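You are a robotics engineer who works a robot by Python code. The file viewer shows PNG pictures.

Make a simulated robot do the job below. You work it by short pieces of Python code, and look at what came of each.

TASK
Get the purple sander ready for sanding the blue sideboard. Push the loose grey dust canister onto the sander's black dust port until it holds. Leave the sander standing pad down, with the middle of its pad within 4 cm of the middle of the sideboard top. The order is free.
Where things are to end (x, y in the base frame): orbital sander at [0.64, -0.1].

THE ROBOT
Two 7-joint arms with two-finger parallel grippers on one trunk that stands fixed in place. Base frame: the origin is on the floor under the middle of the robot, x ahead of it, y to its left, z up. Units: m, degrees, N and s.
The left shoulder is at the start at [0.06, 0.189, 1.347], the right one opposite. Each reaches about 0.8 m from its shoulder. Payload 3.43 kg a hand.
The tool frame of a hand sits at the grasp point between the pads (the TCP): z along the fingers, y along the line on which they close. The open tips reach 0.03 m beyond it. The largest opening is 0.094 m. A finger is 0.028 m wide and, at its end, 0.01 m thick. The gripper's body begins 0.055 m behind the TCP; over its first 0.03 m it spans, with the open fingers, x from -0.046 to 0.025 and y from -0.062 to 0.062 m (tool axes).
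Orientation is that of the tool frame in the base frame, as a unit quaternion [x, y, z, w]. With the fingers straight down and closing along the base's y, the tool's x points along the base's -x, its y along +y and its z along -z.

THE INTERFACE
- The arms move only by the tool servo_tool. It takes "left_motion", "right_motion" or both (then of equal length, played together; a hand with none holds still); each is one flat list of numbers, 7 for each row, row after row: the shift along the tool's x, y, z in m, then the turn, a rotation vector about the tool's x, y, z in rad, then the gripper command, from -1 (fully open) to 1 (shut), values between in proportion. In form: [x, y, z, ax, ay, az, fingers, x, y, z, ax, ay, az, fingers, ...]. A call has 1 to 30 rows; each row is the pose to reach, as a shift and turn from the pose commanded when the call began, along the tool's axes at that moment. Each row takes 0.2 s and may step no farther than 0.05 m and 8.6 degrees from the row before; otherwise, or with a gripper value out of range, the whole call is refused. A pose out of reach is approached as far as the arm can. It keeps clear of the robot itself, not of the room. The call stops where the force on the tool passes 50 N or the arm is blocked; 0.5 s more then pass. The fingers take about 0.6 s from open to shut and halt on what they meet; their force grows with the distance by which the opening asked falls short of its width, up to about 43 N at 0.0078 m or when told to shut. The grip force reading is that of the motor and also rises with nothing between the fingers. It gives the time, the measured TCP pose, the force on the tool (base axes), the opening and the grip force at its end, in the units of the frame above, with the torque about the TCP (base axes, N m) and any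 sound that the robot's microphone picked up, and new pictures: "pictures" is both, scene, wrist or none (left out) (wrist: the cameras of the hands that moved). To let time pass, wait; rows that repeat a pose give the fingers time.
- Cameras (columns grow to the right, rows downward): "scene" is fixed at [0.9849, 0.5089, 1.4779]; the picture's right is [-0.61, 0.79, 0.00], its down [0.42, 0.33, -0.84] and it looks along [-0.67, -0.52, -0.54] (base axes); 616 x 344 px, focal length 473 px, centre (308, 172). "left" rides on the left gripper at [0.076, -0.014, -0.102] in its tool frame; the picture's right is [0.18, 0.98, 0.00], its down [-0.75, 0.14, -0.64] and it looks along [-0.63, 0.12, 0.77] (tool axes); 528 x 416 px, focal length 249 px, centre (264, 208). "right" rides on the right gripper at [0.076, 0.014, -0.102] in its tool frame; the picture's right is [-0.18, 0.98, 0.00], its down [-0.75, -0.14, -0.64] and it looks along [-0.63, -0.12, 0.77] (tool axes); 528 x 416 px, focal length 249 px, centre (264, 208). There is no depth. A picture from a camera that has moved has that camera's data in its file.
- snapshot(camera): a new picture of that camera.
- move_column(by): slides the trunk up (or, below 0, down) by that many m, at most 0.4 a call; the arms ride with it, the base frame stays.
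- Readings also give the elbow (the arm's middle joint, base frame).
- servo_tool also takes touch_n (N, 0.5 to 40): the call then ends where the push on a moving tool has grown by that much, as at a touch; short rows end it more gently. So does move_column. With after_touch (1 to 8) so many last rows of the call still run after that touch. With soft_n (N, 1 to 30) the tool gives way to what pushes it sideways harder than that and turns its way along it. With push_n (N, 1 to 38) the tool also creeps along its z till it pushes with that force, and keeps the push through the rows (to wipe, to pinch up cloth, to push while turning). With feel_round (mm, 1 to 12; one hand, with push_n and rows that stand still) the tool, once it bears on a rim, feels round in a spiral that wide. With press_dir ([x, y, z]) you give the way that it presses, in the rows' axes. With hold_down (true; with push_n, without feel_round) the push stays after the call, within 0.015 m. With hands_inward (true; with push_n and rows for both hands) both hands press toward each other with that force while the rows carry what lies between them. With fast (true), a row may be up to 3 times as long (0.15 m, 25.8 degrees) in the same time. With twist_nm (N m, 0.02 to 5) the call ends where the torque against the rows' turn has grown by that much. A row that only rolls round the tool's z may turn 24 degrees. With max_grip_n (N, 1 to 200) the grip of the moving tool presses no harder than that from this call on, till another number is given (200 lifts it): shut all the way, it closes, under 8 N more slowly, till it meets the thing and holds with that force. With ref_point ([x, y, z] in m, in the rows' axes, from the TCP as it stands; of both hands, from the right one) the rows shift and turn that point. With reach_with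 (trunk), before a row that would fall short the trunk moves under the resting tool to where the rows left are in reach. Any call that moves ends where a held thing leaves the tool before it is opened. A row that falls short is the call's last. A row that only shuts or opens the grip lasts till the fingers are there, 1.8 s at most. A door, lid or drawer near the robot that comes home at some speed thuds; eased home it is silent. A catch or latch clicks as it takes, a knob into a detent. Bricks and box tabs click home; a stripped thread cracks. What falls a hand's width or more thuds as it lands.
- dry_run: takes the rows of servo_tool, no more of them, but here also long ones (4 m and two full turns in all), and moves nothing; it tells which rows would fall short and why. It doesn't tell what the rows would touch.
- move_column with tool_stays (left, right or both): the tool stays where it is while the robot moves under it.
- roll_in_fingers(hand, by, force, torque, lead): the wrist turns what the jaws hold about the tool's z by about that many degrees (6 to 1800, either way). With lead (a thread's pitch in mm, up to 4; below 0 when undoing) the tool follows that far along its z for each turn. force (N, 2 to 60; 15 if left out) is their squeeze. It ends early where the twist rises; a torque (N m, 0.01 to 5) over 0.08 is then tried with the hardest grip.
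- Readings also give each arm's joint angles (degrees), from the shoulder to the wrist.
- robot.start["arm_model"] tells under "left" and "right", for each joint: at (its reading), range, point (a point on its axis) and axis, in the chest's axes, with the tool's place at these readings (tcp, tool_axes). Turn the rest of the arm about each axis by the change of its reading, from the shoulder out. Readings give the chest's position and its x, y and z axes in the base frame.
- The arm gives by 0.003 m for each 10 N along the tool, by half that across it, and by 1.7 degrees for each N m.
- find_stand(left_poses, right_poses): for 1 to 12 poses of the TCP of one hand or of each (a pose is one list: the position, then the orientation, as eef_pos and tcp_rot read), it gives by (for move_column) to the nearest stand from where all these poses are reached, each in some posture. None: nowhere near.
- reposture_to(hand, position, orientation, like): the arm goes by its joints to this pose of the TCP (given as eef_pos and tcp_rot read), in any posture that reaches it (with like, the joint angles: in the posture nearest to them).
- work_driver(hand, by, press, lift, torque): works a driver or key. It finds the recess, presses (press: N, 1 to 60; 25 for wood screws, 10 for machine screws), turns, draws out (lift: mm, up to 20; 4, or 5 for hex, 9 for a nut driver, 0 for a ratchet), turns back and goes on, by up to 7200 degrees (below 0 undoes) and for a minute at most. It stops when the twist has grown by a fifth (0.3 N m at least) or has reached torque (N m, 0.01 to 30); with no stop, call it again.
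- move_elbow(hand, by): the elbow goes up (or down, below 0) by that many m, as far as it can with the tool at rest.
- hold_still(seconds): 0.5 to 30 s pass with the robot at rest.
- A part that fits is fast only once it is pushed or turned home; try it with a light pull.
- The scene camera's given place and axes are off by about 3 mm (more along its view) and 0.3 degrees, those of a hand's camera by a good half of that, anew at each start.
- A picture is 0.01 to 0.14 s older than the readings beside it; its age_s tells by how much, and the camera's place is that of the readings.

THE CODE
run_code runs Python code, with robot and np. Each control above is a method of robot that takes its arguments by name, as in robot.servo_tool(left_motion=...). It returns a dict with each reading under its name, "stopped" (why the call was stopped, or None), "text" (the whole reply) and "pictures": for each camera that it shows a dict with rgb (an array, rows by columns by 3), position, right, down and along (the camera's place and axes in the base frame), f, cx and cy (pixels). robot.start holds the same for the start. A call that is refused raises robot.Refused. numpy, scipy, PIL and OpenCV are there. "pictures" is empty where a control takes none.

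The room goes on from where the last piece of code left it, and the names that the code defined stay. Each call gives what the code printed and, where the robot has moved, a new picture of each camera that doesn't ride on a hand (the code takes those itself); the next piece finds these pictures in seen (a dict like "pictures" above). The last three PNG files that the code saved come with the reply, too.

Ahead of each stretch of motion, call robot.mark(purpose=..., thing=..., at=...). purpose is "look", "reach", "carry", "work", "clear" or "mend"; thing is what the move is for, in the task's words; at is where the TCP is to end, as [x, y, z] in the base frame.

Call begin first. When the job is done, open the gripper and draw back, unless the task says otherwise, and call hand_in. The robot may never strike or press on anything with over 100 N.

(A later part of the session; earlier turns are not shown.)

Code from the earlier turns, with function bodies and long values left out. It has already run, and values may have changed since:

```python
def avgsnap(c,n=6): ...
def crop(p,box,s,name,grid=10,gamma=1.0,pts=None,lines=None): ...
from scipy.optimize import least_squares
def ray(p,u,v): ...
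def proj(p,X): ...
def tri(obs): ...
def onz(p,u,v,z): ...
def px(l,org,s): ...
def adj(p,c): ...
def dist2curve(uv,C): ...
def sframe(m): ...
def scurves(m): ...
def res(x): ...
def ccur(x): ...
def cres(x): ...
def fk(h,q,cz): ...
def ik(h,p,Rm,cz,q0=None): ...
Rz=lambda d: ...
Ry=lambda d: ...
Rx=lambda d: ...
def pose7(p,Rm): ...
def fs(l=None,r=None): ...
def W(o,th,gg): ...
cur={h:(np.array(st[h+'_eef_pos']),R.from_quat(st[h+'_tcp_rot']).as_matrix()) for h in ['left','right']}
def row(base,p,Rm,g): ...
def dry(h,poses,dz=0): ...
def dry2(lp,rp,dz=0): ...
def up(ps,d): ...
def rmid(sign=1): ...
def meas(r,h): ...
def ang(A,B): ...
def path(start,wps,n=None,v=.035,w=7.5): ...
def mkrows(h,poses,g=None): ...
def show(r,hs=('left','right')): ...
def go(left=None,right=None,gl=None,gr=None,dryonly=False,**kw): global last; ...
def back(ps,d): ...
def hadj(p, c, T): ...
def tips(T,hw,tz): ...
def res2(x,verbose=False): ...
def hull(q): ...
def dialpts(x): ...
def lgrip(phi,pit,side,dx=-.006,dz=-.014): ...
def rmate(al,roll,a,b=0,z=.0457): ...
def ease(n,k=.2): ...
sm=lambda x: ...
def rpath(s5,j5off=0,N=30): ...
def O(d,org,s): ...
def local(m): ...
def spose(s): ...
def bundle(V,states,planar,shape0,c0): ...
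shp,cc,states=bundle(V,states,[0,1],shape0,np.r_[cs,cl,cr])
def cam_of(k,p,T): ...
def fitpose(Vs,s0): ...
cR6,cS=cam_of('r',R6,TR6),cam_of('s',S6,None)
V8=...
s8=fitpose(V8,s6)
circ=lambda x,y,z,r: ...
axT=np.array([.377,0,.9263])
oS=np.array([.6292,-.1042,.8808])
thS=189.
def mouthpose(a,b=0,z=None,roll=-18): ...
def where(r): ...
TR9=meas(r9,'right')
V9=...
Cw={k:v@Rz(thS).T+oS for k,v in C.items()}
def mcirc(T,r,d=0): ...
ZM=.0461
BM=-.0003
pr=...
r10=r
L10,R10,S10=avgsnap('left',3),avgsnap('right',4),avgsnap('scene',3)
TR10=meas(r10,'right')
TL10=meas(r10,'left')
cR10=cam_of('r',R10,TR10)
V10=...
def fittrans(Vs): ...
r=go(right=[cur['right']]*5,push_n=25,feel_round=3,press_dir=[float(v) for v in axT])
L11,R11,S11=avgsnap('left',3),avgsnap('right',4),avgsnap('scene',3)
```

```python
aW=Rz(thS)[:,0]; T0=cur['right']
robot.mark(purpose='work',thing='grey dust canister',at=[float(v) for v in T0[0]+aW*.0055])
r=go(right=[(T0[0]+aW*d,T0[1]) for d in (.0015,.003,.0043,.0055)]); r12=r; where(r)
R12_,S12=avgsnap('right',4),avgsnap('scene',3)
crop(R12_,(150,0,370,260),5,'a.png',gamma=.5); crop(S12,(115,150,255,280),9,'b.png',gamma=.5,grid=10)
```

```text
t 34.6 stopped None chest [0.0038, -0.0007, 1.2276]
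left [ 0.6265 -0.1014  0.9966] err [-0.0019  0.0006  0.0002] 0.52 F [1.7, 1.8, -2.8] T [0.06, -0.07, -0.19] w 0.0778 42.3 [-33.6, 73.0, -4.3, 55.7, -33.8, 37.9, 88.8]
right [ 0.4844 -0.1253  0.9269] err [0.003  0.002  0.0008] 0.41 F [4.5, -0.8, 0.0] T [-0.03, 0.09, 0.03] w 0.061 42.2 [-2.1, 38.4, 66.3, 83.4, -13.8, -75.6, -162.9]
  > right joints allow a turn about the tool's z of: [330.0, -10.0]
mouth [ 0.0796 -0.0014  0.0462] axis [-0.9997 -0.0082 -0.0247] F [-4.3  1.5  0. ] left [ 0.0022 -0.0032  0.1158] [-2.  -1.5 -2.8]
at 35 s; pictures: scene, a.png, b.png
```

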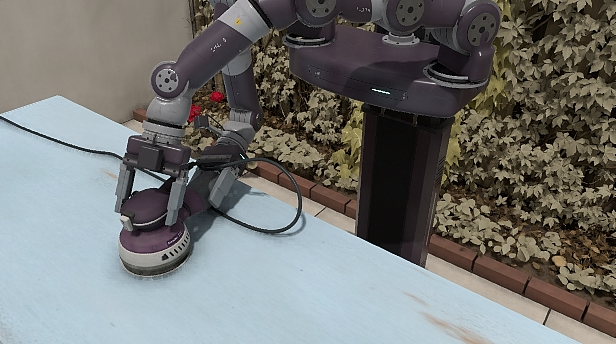

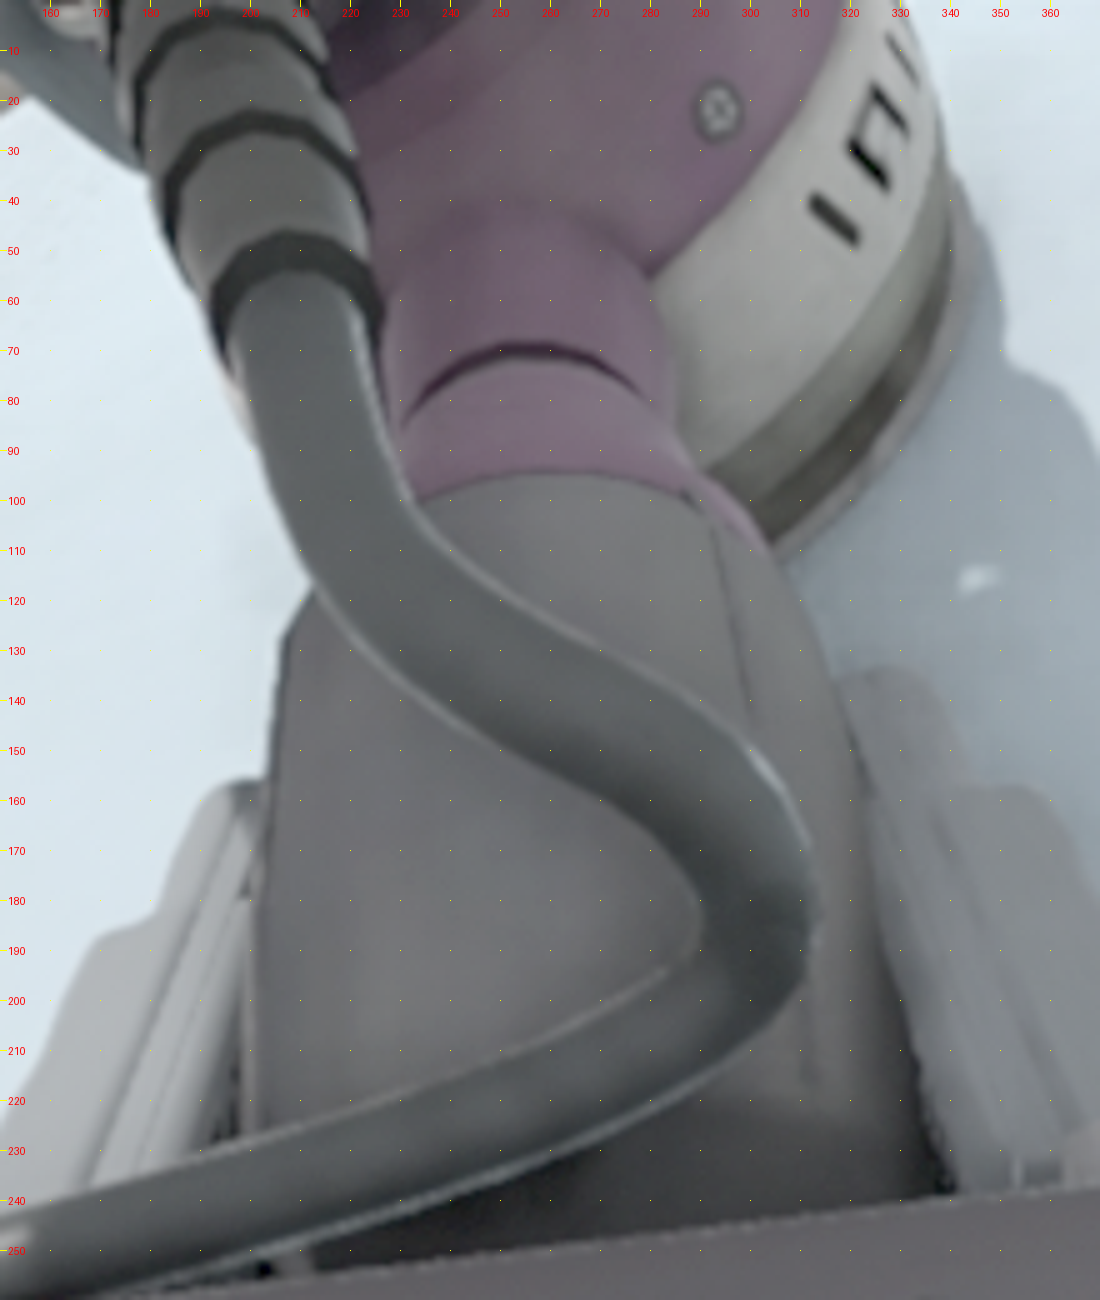

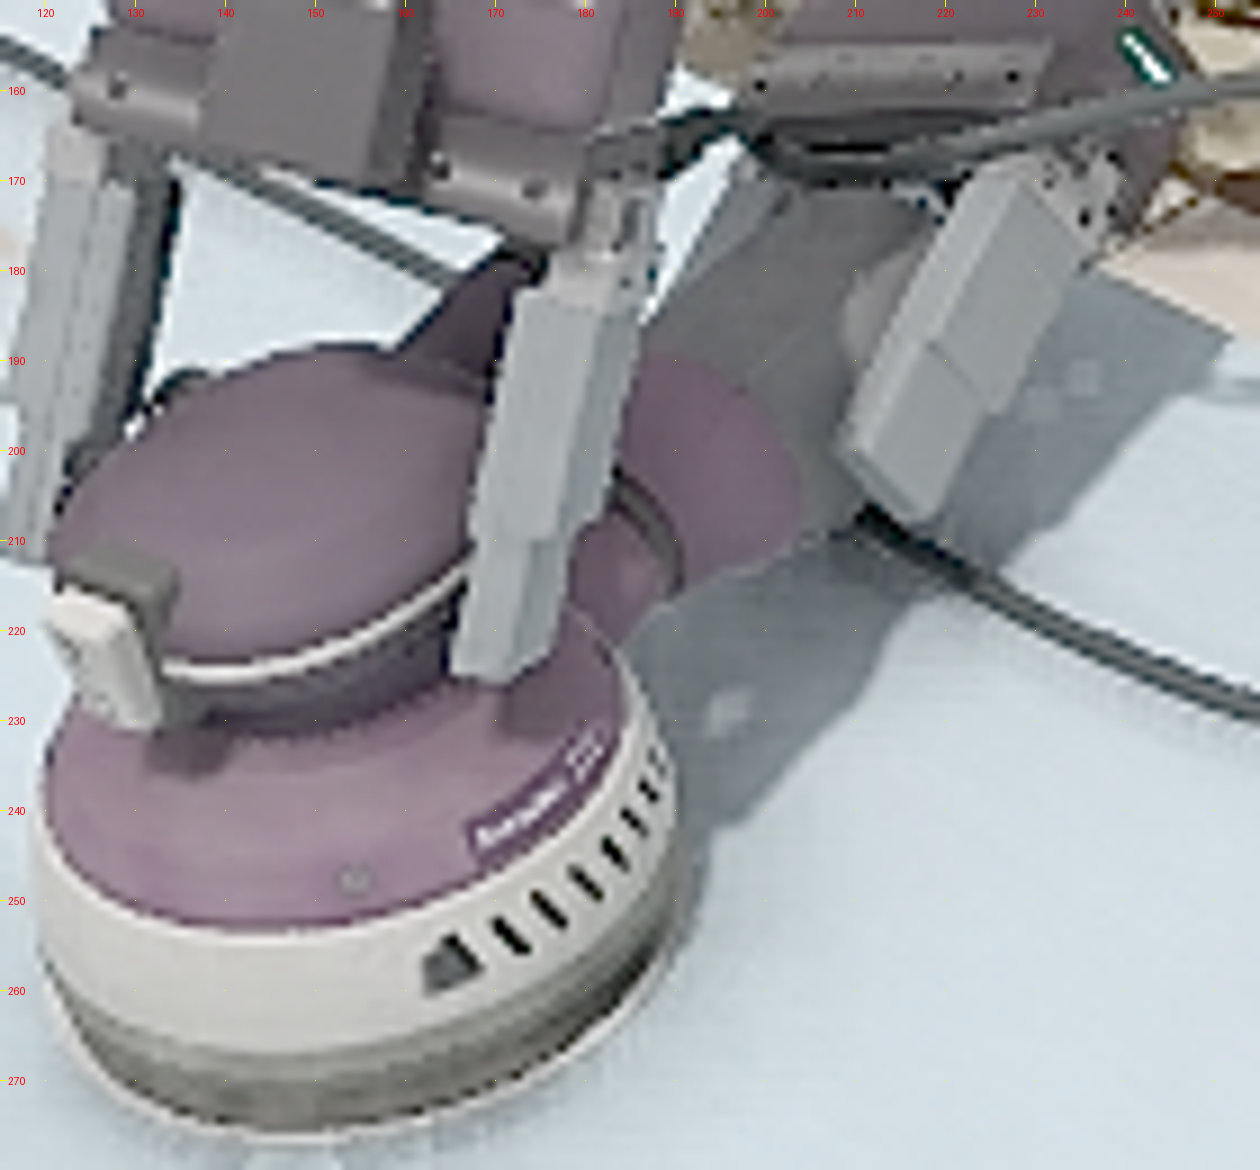

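```python
T12=meas(r12,'right'); c0=cur['right']
end=W(oS,thS,rmate(26,-28,.245,.085,.095))
robot.mark(purpose='clear',thing='grey dust canister',at=[float(v) for v in end[0]])
p0=(c0[0]-aW*.001,c0[1])
pr=[p0]*2+path(p0,[(c0[0]+aW*.04+[0,0,.001],c0[1]),(c0[0]+aW*.08+[0,0,.002],c0[1]),W(oS,thS,rmate(23,-23,.247,.04,.055)),end],n=13)
print([(Rz(-thS)@(p-oS)).round(3).tolist() for p,_ in pr])
gr=[-.62]*2+[-.62]*9+[-.8,-1,-1,-1]
t=go(right=pr,gr=gr,dryonly=True); print(t)
if 'every row' in t:
    r=go(right=[cur['right']],gr=-.62)
    if r['right_width']>.07:
        r=go(right=pr[2:],gr=gr[2:])
    r13=r
    L13,R13,S13=avgsnap('left',2),avgsnap('right',4),avgsnap('scene',3)
    crop(R13,(0,0,528,300),3,'a.png',gamma=.6,grid=20); crop(S13,(100,100,340,290),6,'b.png',gamma=.6,grid=10); crop(L13,(60,0,480,300),3,'c.png',gamma=.6,grid=20)
```

```text
[[0.149, -0.0, 0.045], [0.149, -0.0, 0.045], [0.152, -0.0, 0.045], [0.161, 0.0, 0.046], [0.177, 0.001, 0.046], [0.197, -0.001, 0.046], [0.216, -0.003, 0.047], [0.232, 0.001, 0.047], [0.242, 0.016, 0.049], [0.246, 0.035, 0.053], [0.248, 0.052, 0.061], [0.248, 0.067, 0.073], [0.246, 0.077, 0.085], [0.245, 0.083, 0.093], [0.245, 0.085, 0.095]]
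every row is in reach
t 35.5 stopped None chest [0.0036, -0.001, 1.2275]
left [ 0.6267 -0.1016  0.9963] err [-0.0017  0.0004 -0.0001] 0.67 F [3.0, 1.3, -4.5] T [0.1, 0.0, -0.04] w 0.0778 42.5 [-33.6, 73.3, -4.5, 55.2, -33.4, 38.4, 88.7]
right [ 0.4844 -0.1255  0.9271] err [0.003  0.0018 0.001 ] 0.52 F [1.2, -0.2, -0.7] T [0.0, 0.01, 0.02] w 0.0762 0.0 [-1.9, 38.3, 66.2, 83.5, -14.1, -75.4, -162.9]
  > right joints allow a turn about the tool's z of: [330.0, -10.0]
t 38.6 stopped None chest [0.0042, -0.0015, 1.2278]
left [ 0.6261 -0.1028  0.996 ] err [-0.0023 -0.0008 -0.0004] 0.69 F [4.1, 0.5, -3.0] T [-0.03, -0.04, -0.01] w 0.0778 42.0 [-33.6, 73.3, -4.4, 55.3, -33.4, 38.2, 88.8]
right [ 0.4006 -0.2256  0.9771] err [0.0001 0.0009 0.0013] 0.41 F [1.2, -0.3, 0.0] T [0.01, 0.02, 0.01] w 0.0939 0.0 [32.8, 24.5, 68.3, 100.6, -50.8, -75.1, -160.9]
  > right joints allow a turn about the tool's z of: [340.0, -20.0]
at 39 s; pictures: scene, a.png, b.png, c.png
```

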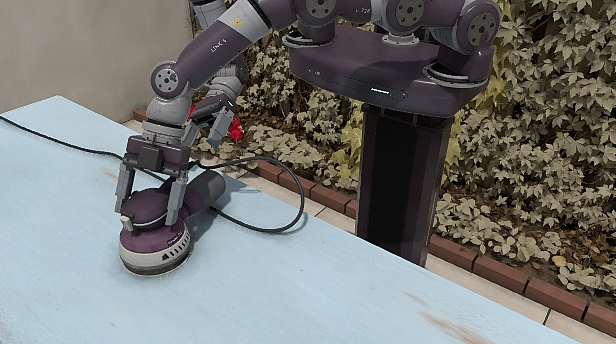

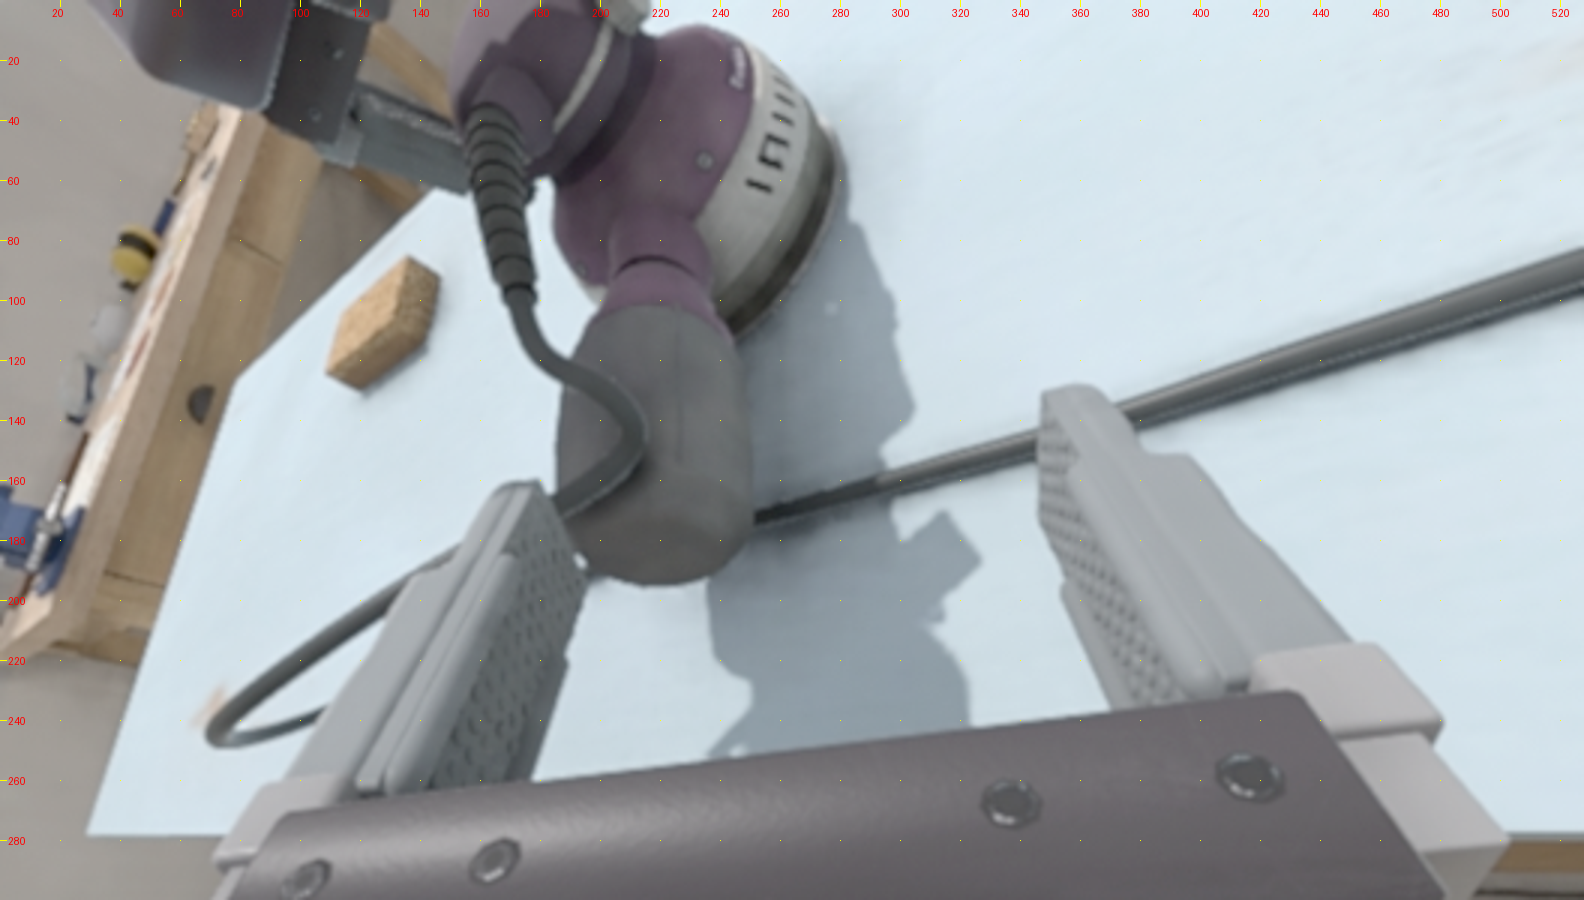

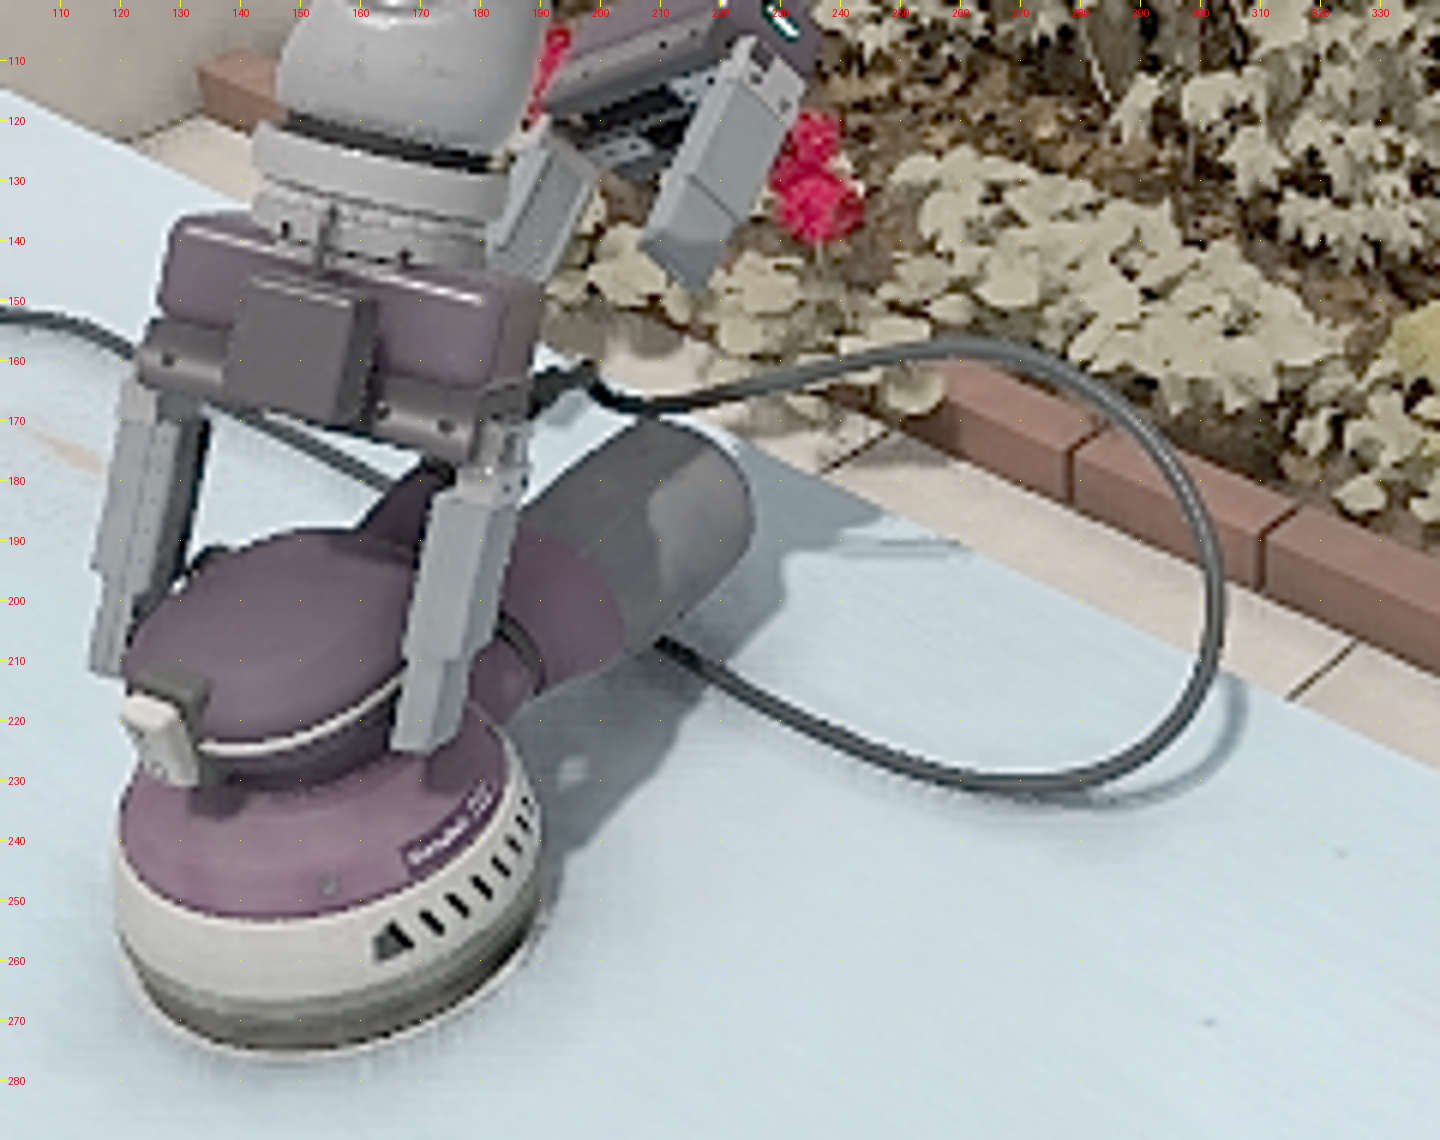

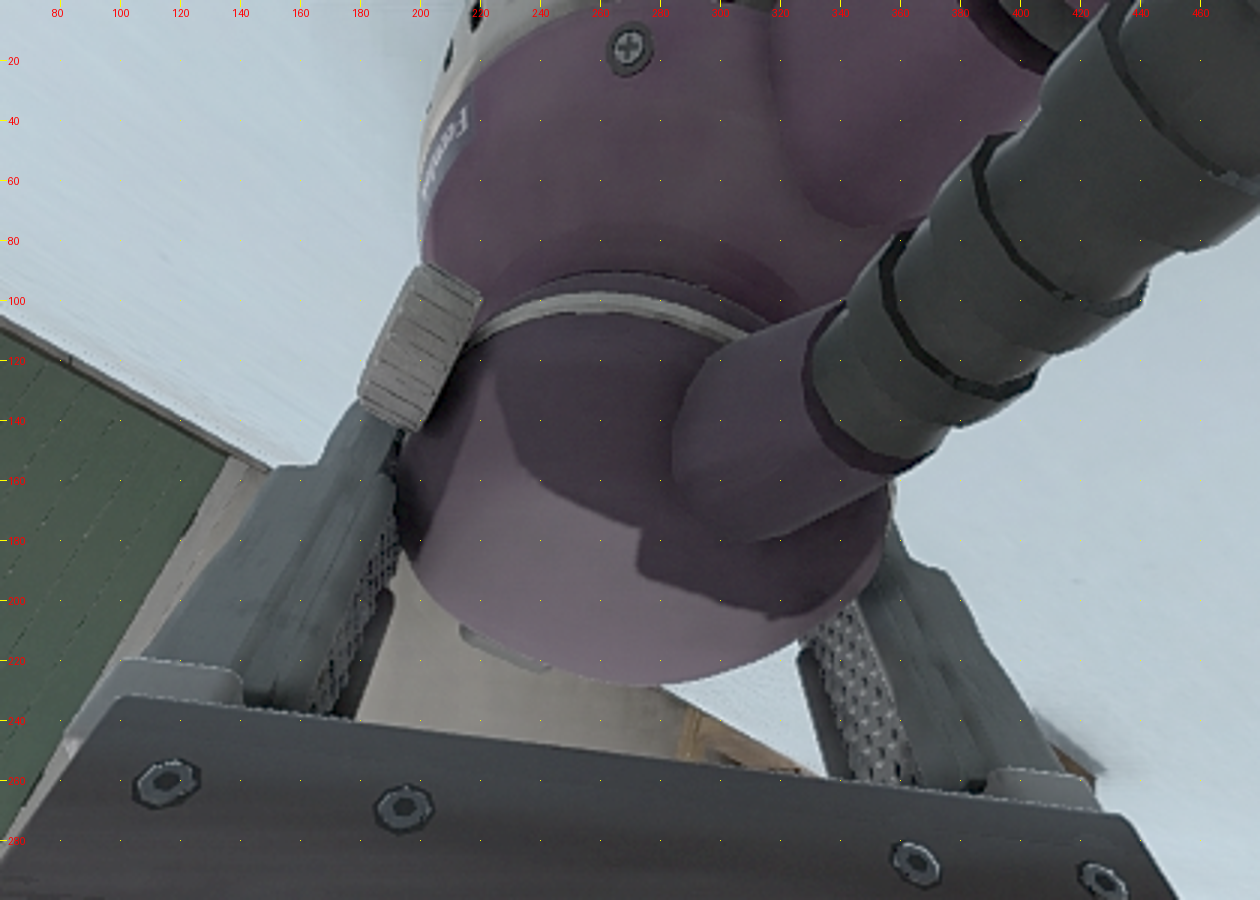

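```python
cur['left']=meas(r13,'left'); c0=cur['left']
e1=back(c0,.03); e2=back(c0,.06); e3=(e2[0]+[-.02,.06,.065],Rz(-8)@c0[1])
robot.mark(purpose='clear',thing='purple sander',at=[float(v) for v in e3[0]])
pl=path(c0,[e1,e2,e3],n=10)
print([(c0[1].T@(p-c0[0])).round(4).tolist() for p,_ in pl])
t=go(pl,gl=-1,dryonly=True); print(t)
if 'every row' in t:
    r=go([c0],gl=-1)
    if r['left_width']>.09: r=go(pl,gl=-1)
    r14=r
    L14,R14,S14=avgsnap('left',3),avgsnap('right',4),avgsnap('scene',3)
    crop(R14,(100,0,340,220),5,'a.png',gamma=.6,grid=20); crop(S14,(105,150,245,290),8,'b.png',gamma=.6,grid=10); crop(L14,(0,0,528,300),3,'c.png',gamma=.6,grid=20)
```

```text
[[-0.0001, 0.0001, -0.0045], [-0.0002, 0.0002, -0.0177], [0.0003, -0.0003, -0.0371], [0.0003, -0.0004, -0.0565], [-0.0032, 0.0035, -0.0735], [-0.0108, 0.0116, -0.0879], [-0.0213, 0.0229, -0.1004], [-0.0336, 0.0362, -0.1116], [-0.0426, 0.0458, -0.1188], [-0.0455, 0.0491, -0.1212]]
every row is in reach
t 39.3 stopped None chest [0.003, -0.0015, 1.2278]
left [ 0.6264 -0.1026  0.9934] err [ 0.0003  0.0002 -0.0026] 0.5 F [-0.7, -0.4, 1.0] T [0.0, 0.0, -0.01] w 0.0938 0.0 [-33.5, 73.5, -4.3, 55.1, -33.8, 38.0, 88.7]
right [ 0.401  -0.2255  0.9768] err [0.0005 0.001  0.001 ] 0.33 F [0.3, 0.0, 0.4] T [0.04, 0.0, 0.0] w 0.0939 0.0 [32.6, 24.6, 68.2, 100.4, -50.7, -75.1, -160.8]
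  > left joints allow a turn about the tool's z of: [260.0, -80.0]
t 42.3 stopped None chest [0.0017, -0.0008, 1.2276]
left [ 0.5759 -0.0468  1.1104] err [-0.001   0.0011 -0.0028] 0.45 F [0.4, 0.3, 0.0] T [-0.01, 0.02, 0.01] w 0.0938 0.1 [-30.1, 43.4, 0.7, 84.8, -32.9, 29.5, 79.6]
right [ 0.4007 -0.2256  0.9771] err [0.0002 0.0009 0.0013] 0.33 F [-0.1, 0.7, 0.3] T [0.03, 0.02, 0.05] w 0.0939 0.0 [32.7, 24.7, 68.2, 100.4, -50.8, -75.0, -160.7]
  > left joints allow a turn about the tool's z of: [250.0, -90.0]
at 43 s; pictures: scene, a.png, b.png, c.png
```

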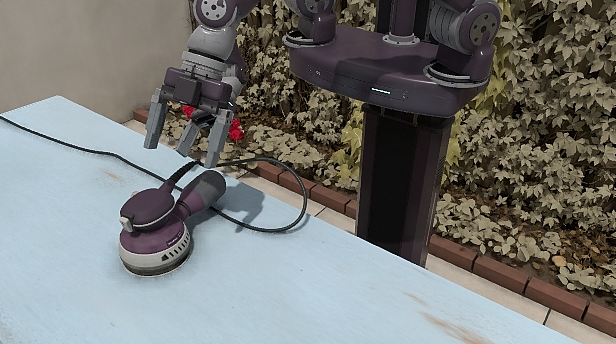

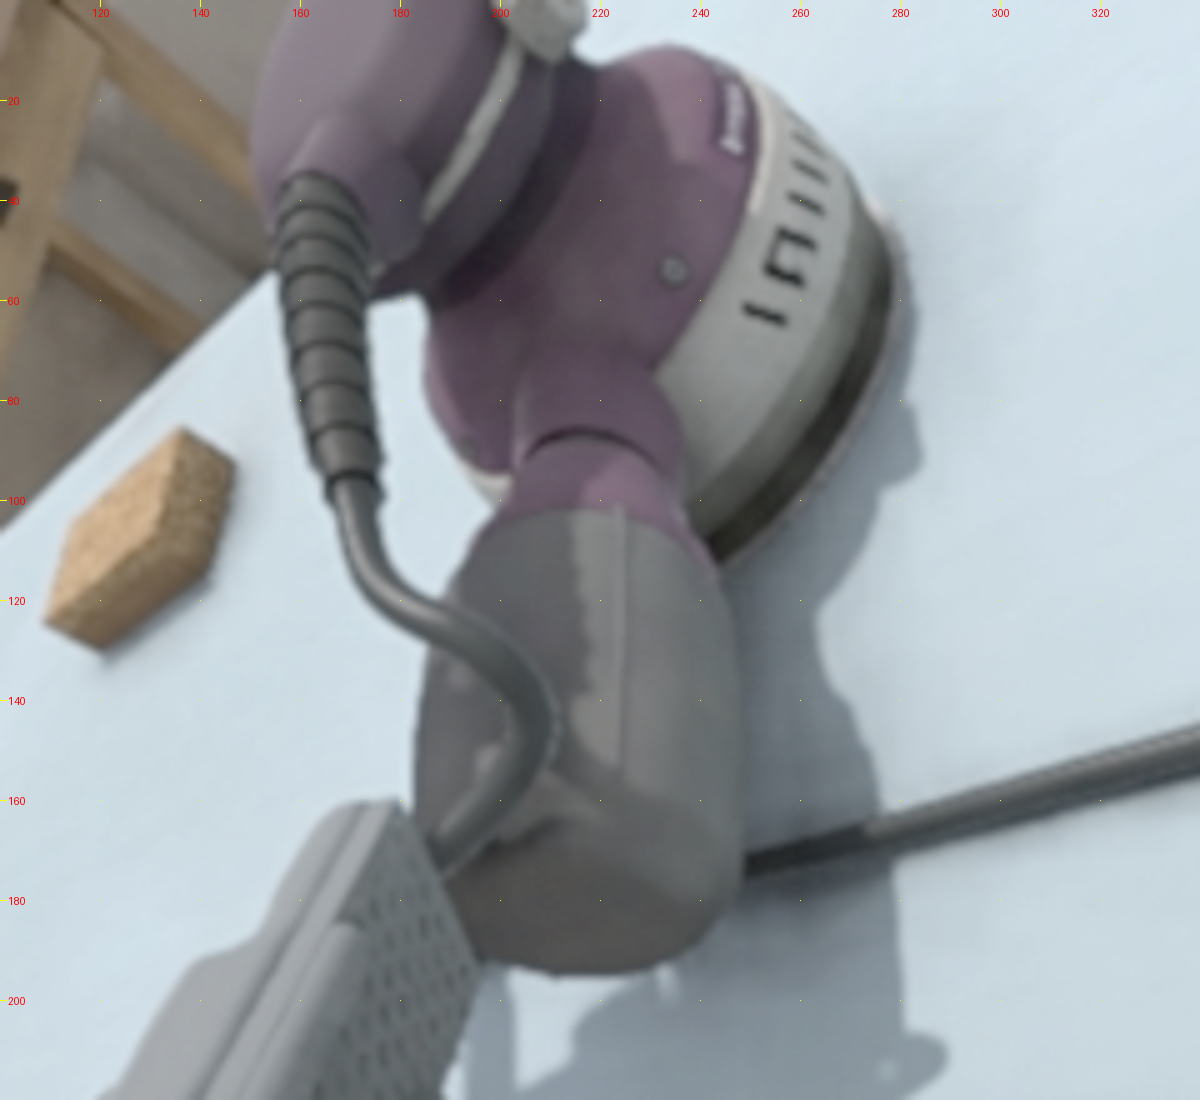

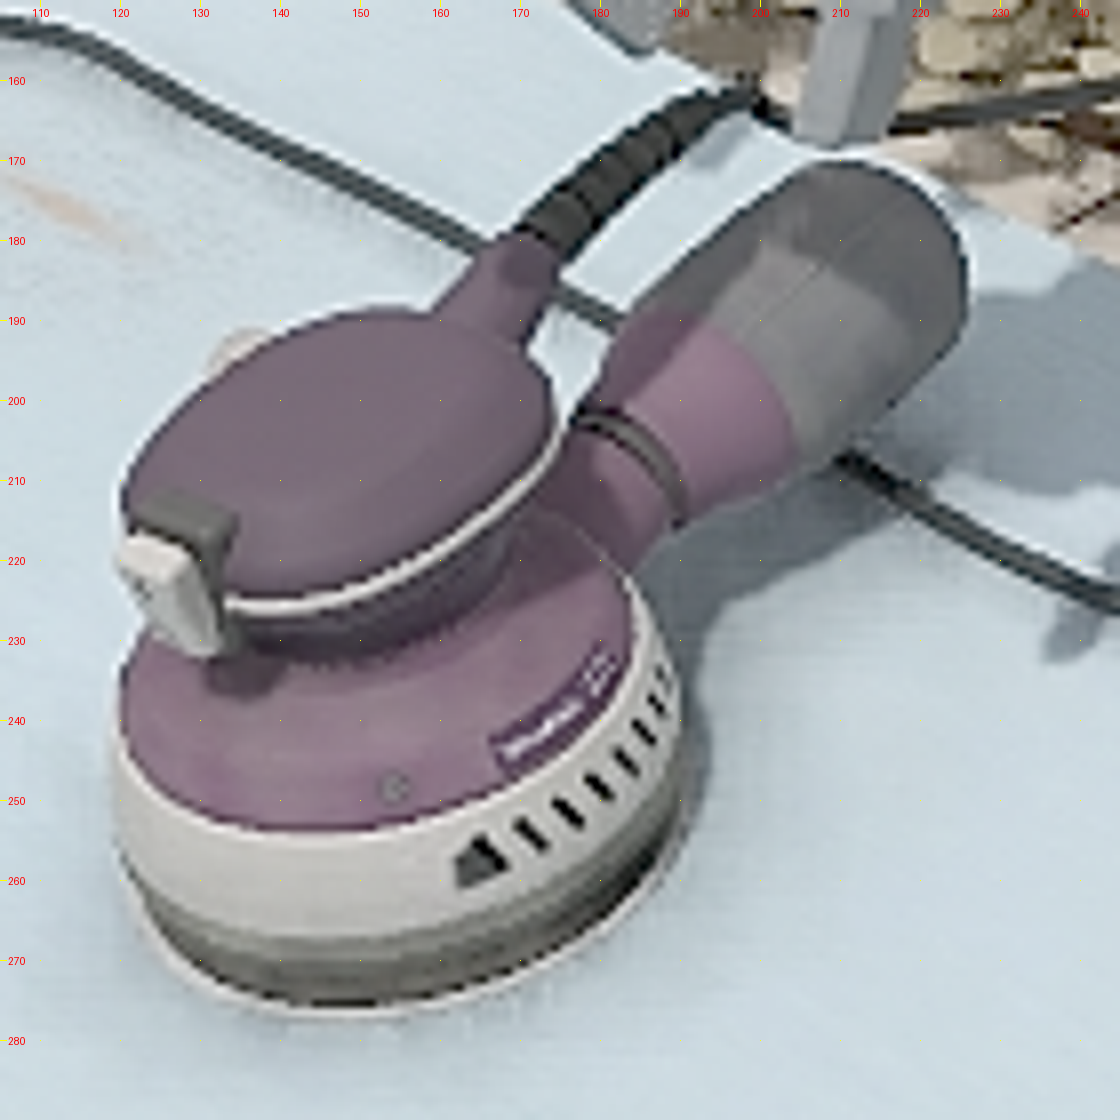

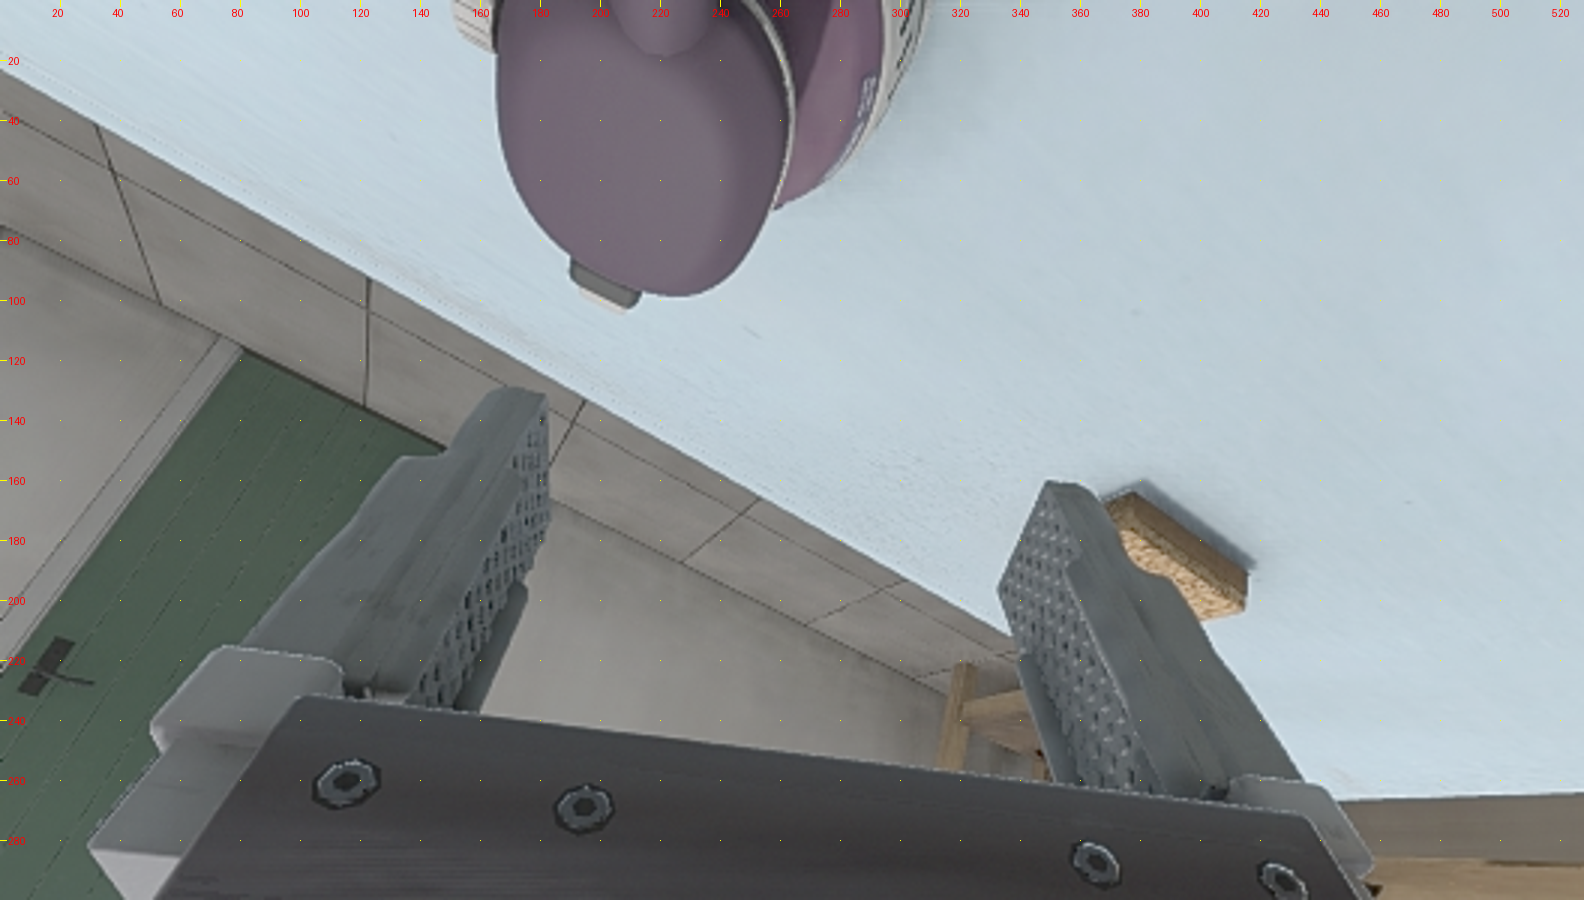

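```python
TR14=meas(r14,'right')
V14=[('r',R14,TR14,0,O(dict(srp=[(674,271)],pg=[(757,130),(748,205),(722,280),(690,335),(665,368)],st=[(432,208),(470,145),(503,85)],pad=[(893,280),(872,365),(820,455),(740,548)]),(100,0),5)),
 ('s',S14,None,0,O(dict(sfm=[(394,788)],pg=[(122,730),(160,787),(230,822),(320,832),(420,819),(520,784),(600,720),(635,640)],st=[(235,605),(300,608),(380,582),(460,534),(530,478)],pad=[(165,920),(230,982),(330,1007),(440,994),(550,945),(640,872)]),(105,150),8))]
s14=fitpose(V14,s8); print('distance to middle',np.linalg.norm(s14[:2]-[.64,-.1]))
```

```text
[ 0.6323 -0.1025  0.8809] [188.3831   0.3095  -0.7384] 1.07
distance to middle 0.008076922297659288
at 43 s; pictures: none, as the robot has not moved
```

Request:
hand_in()

```text
Handed in.
```

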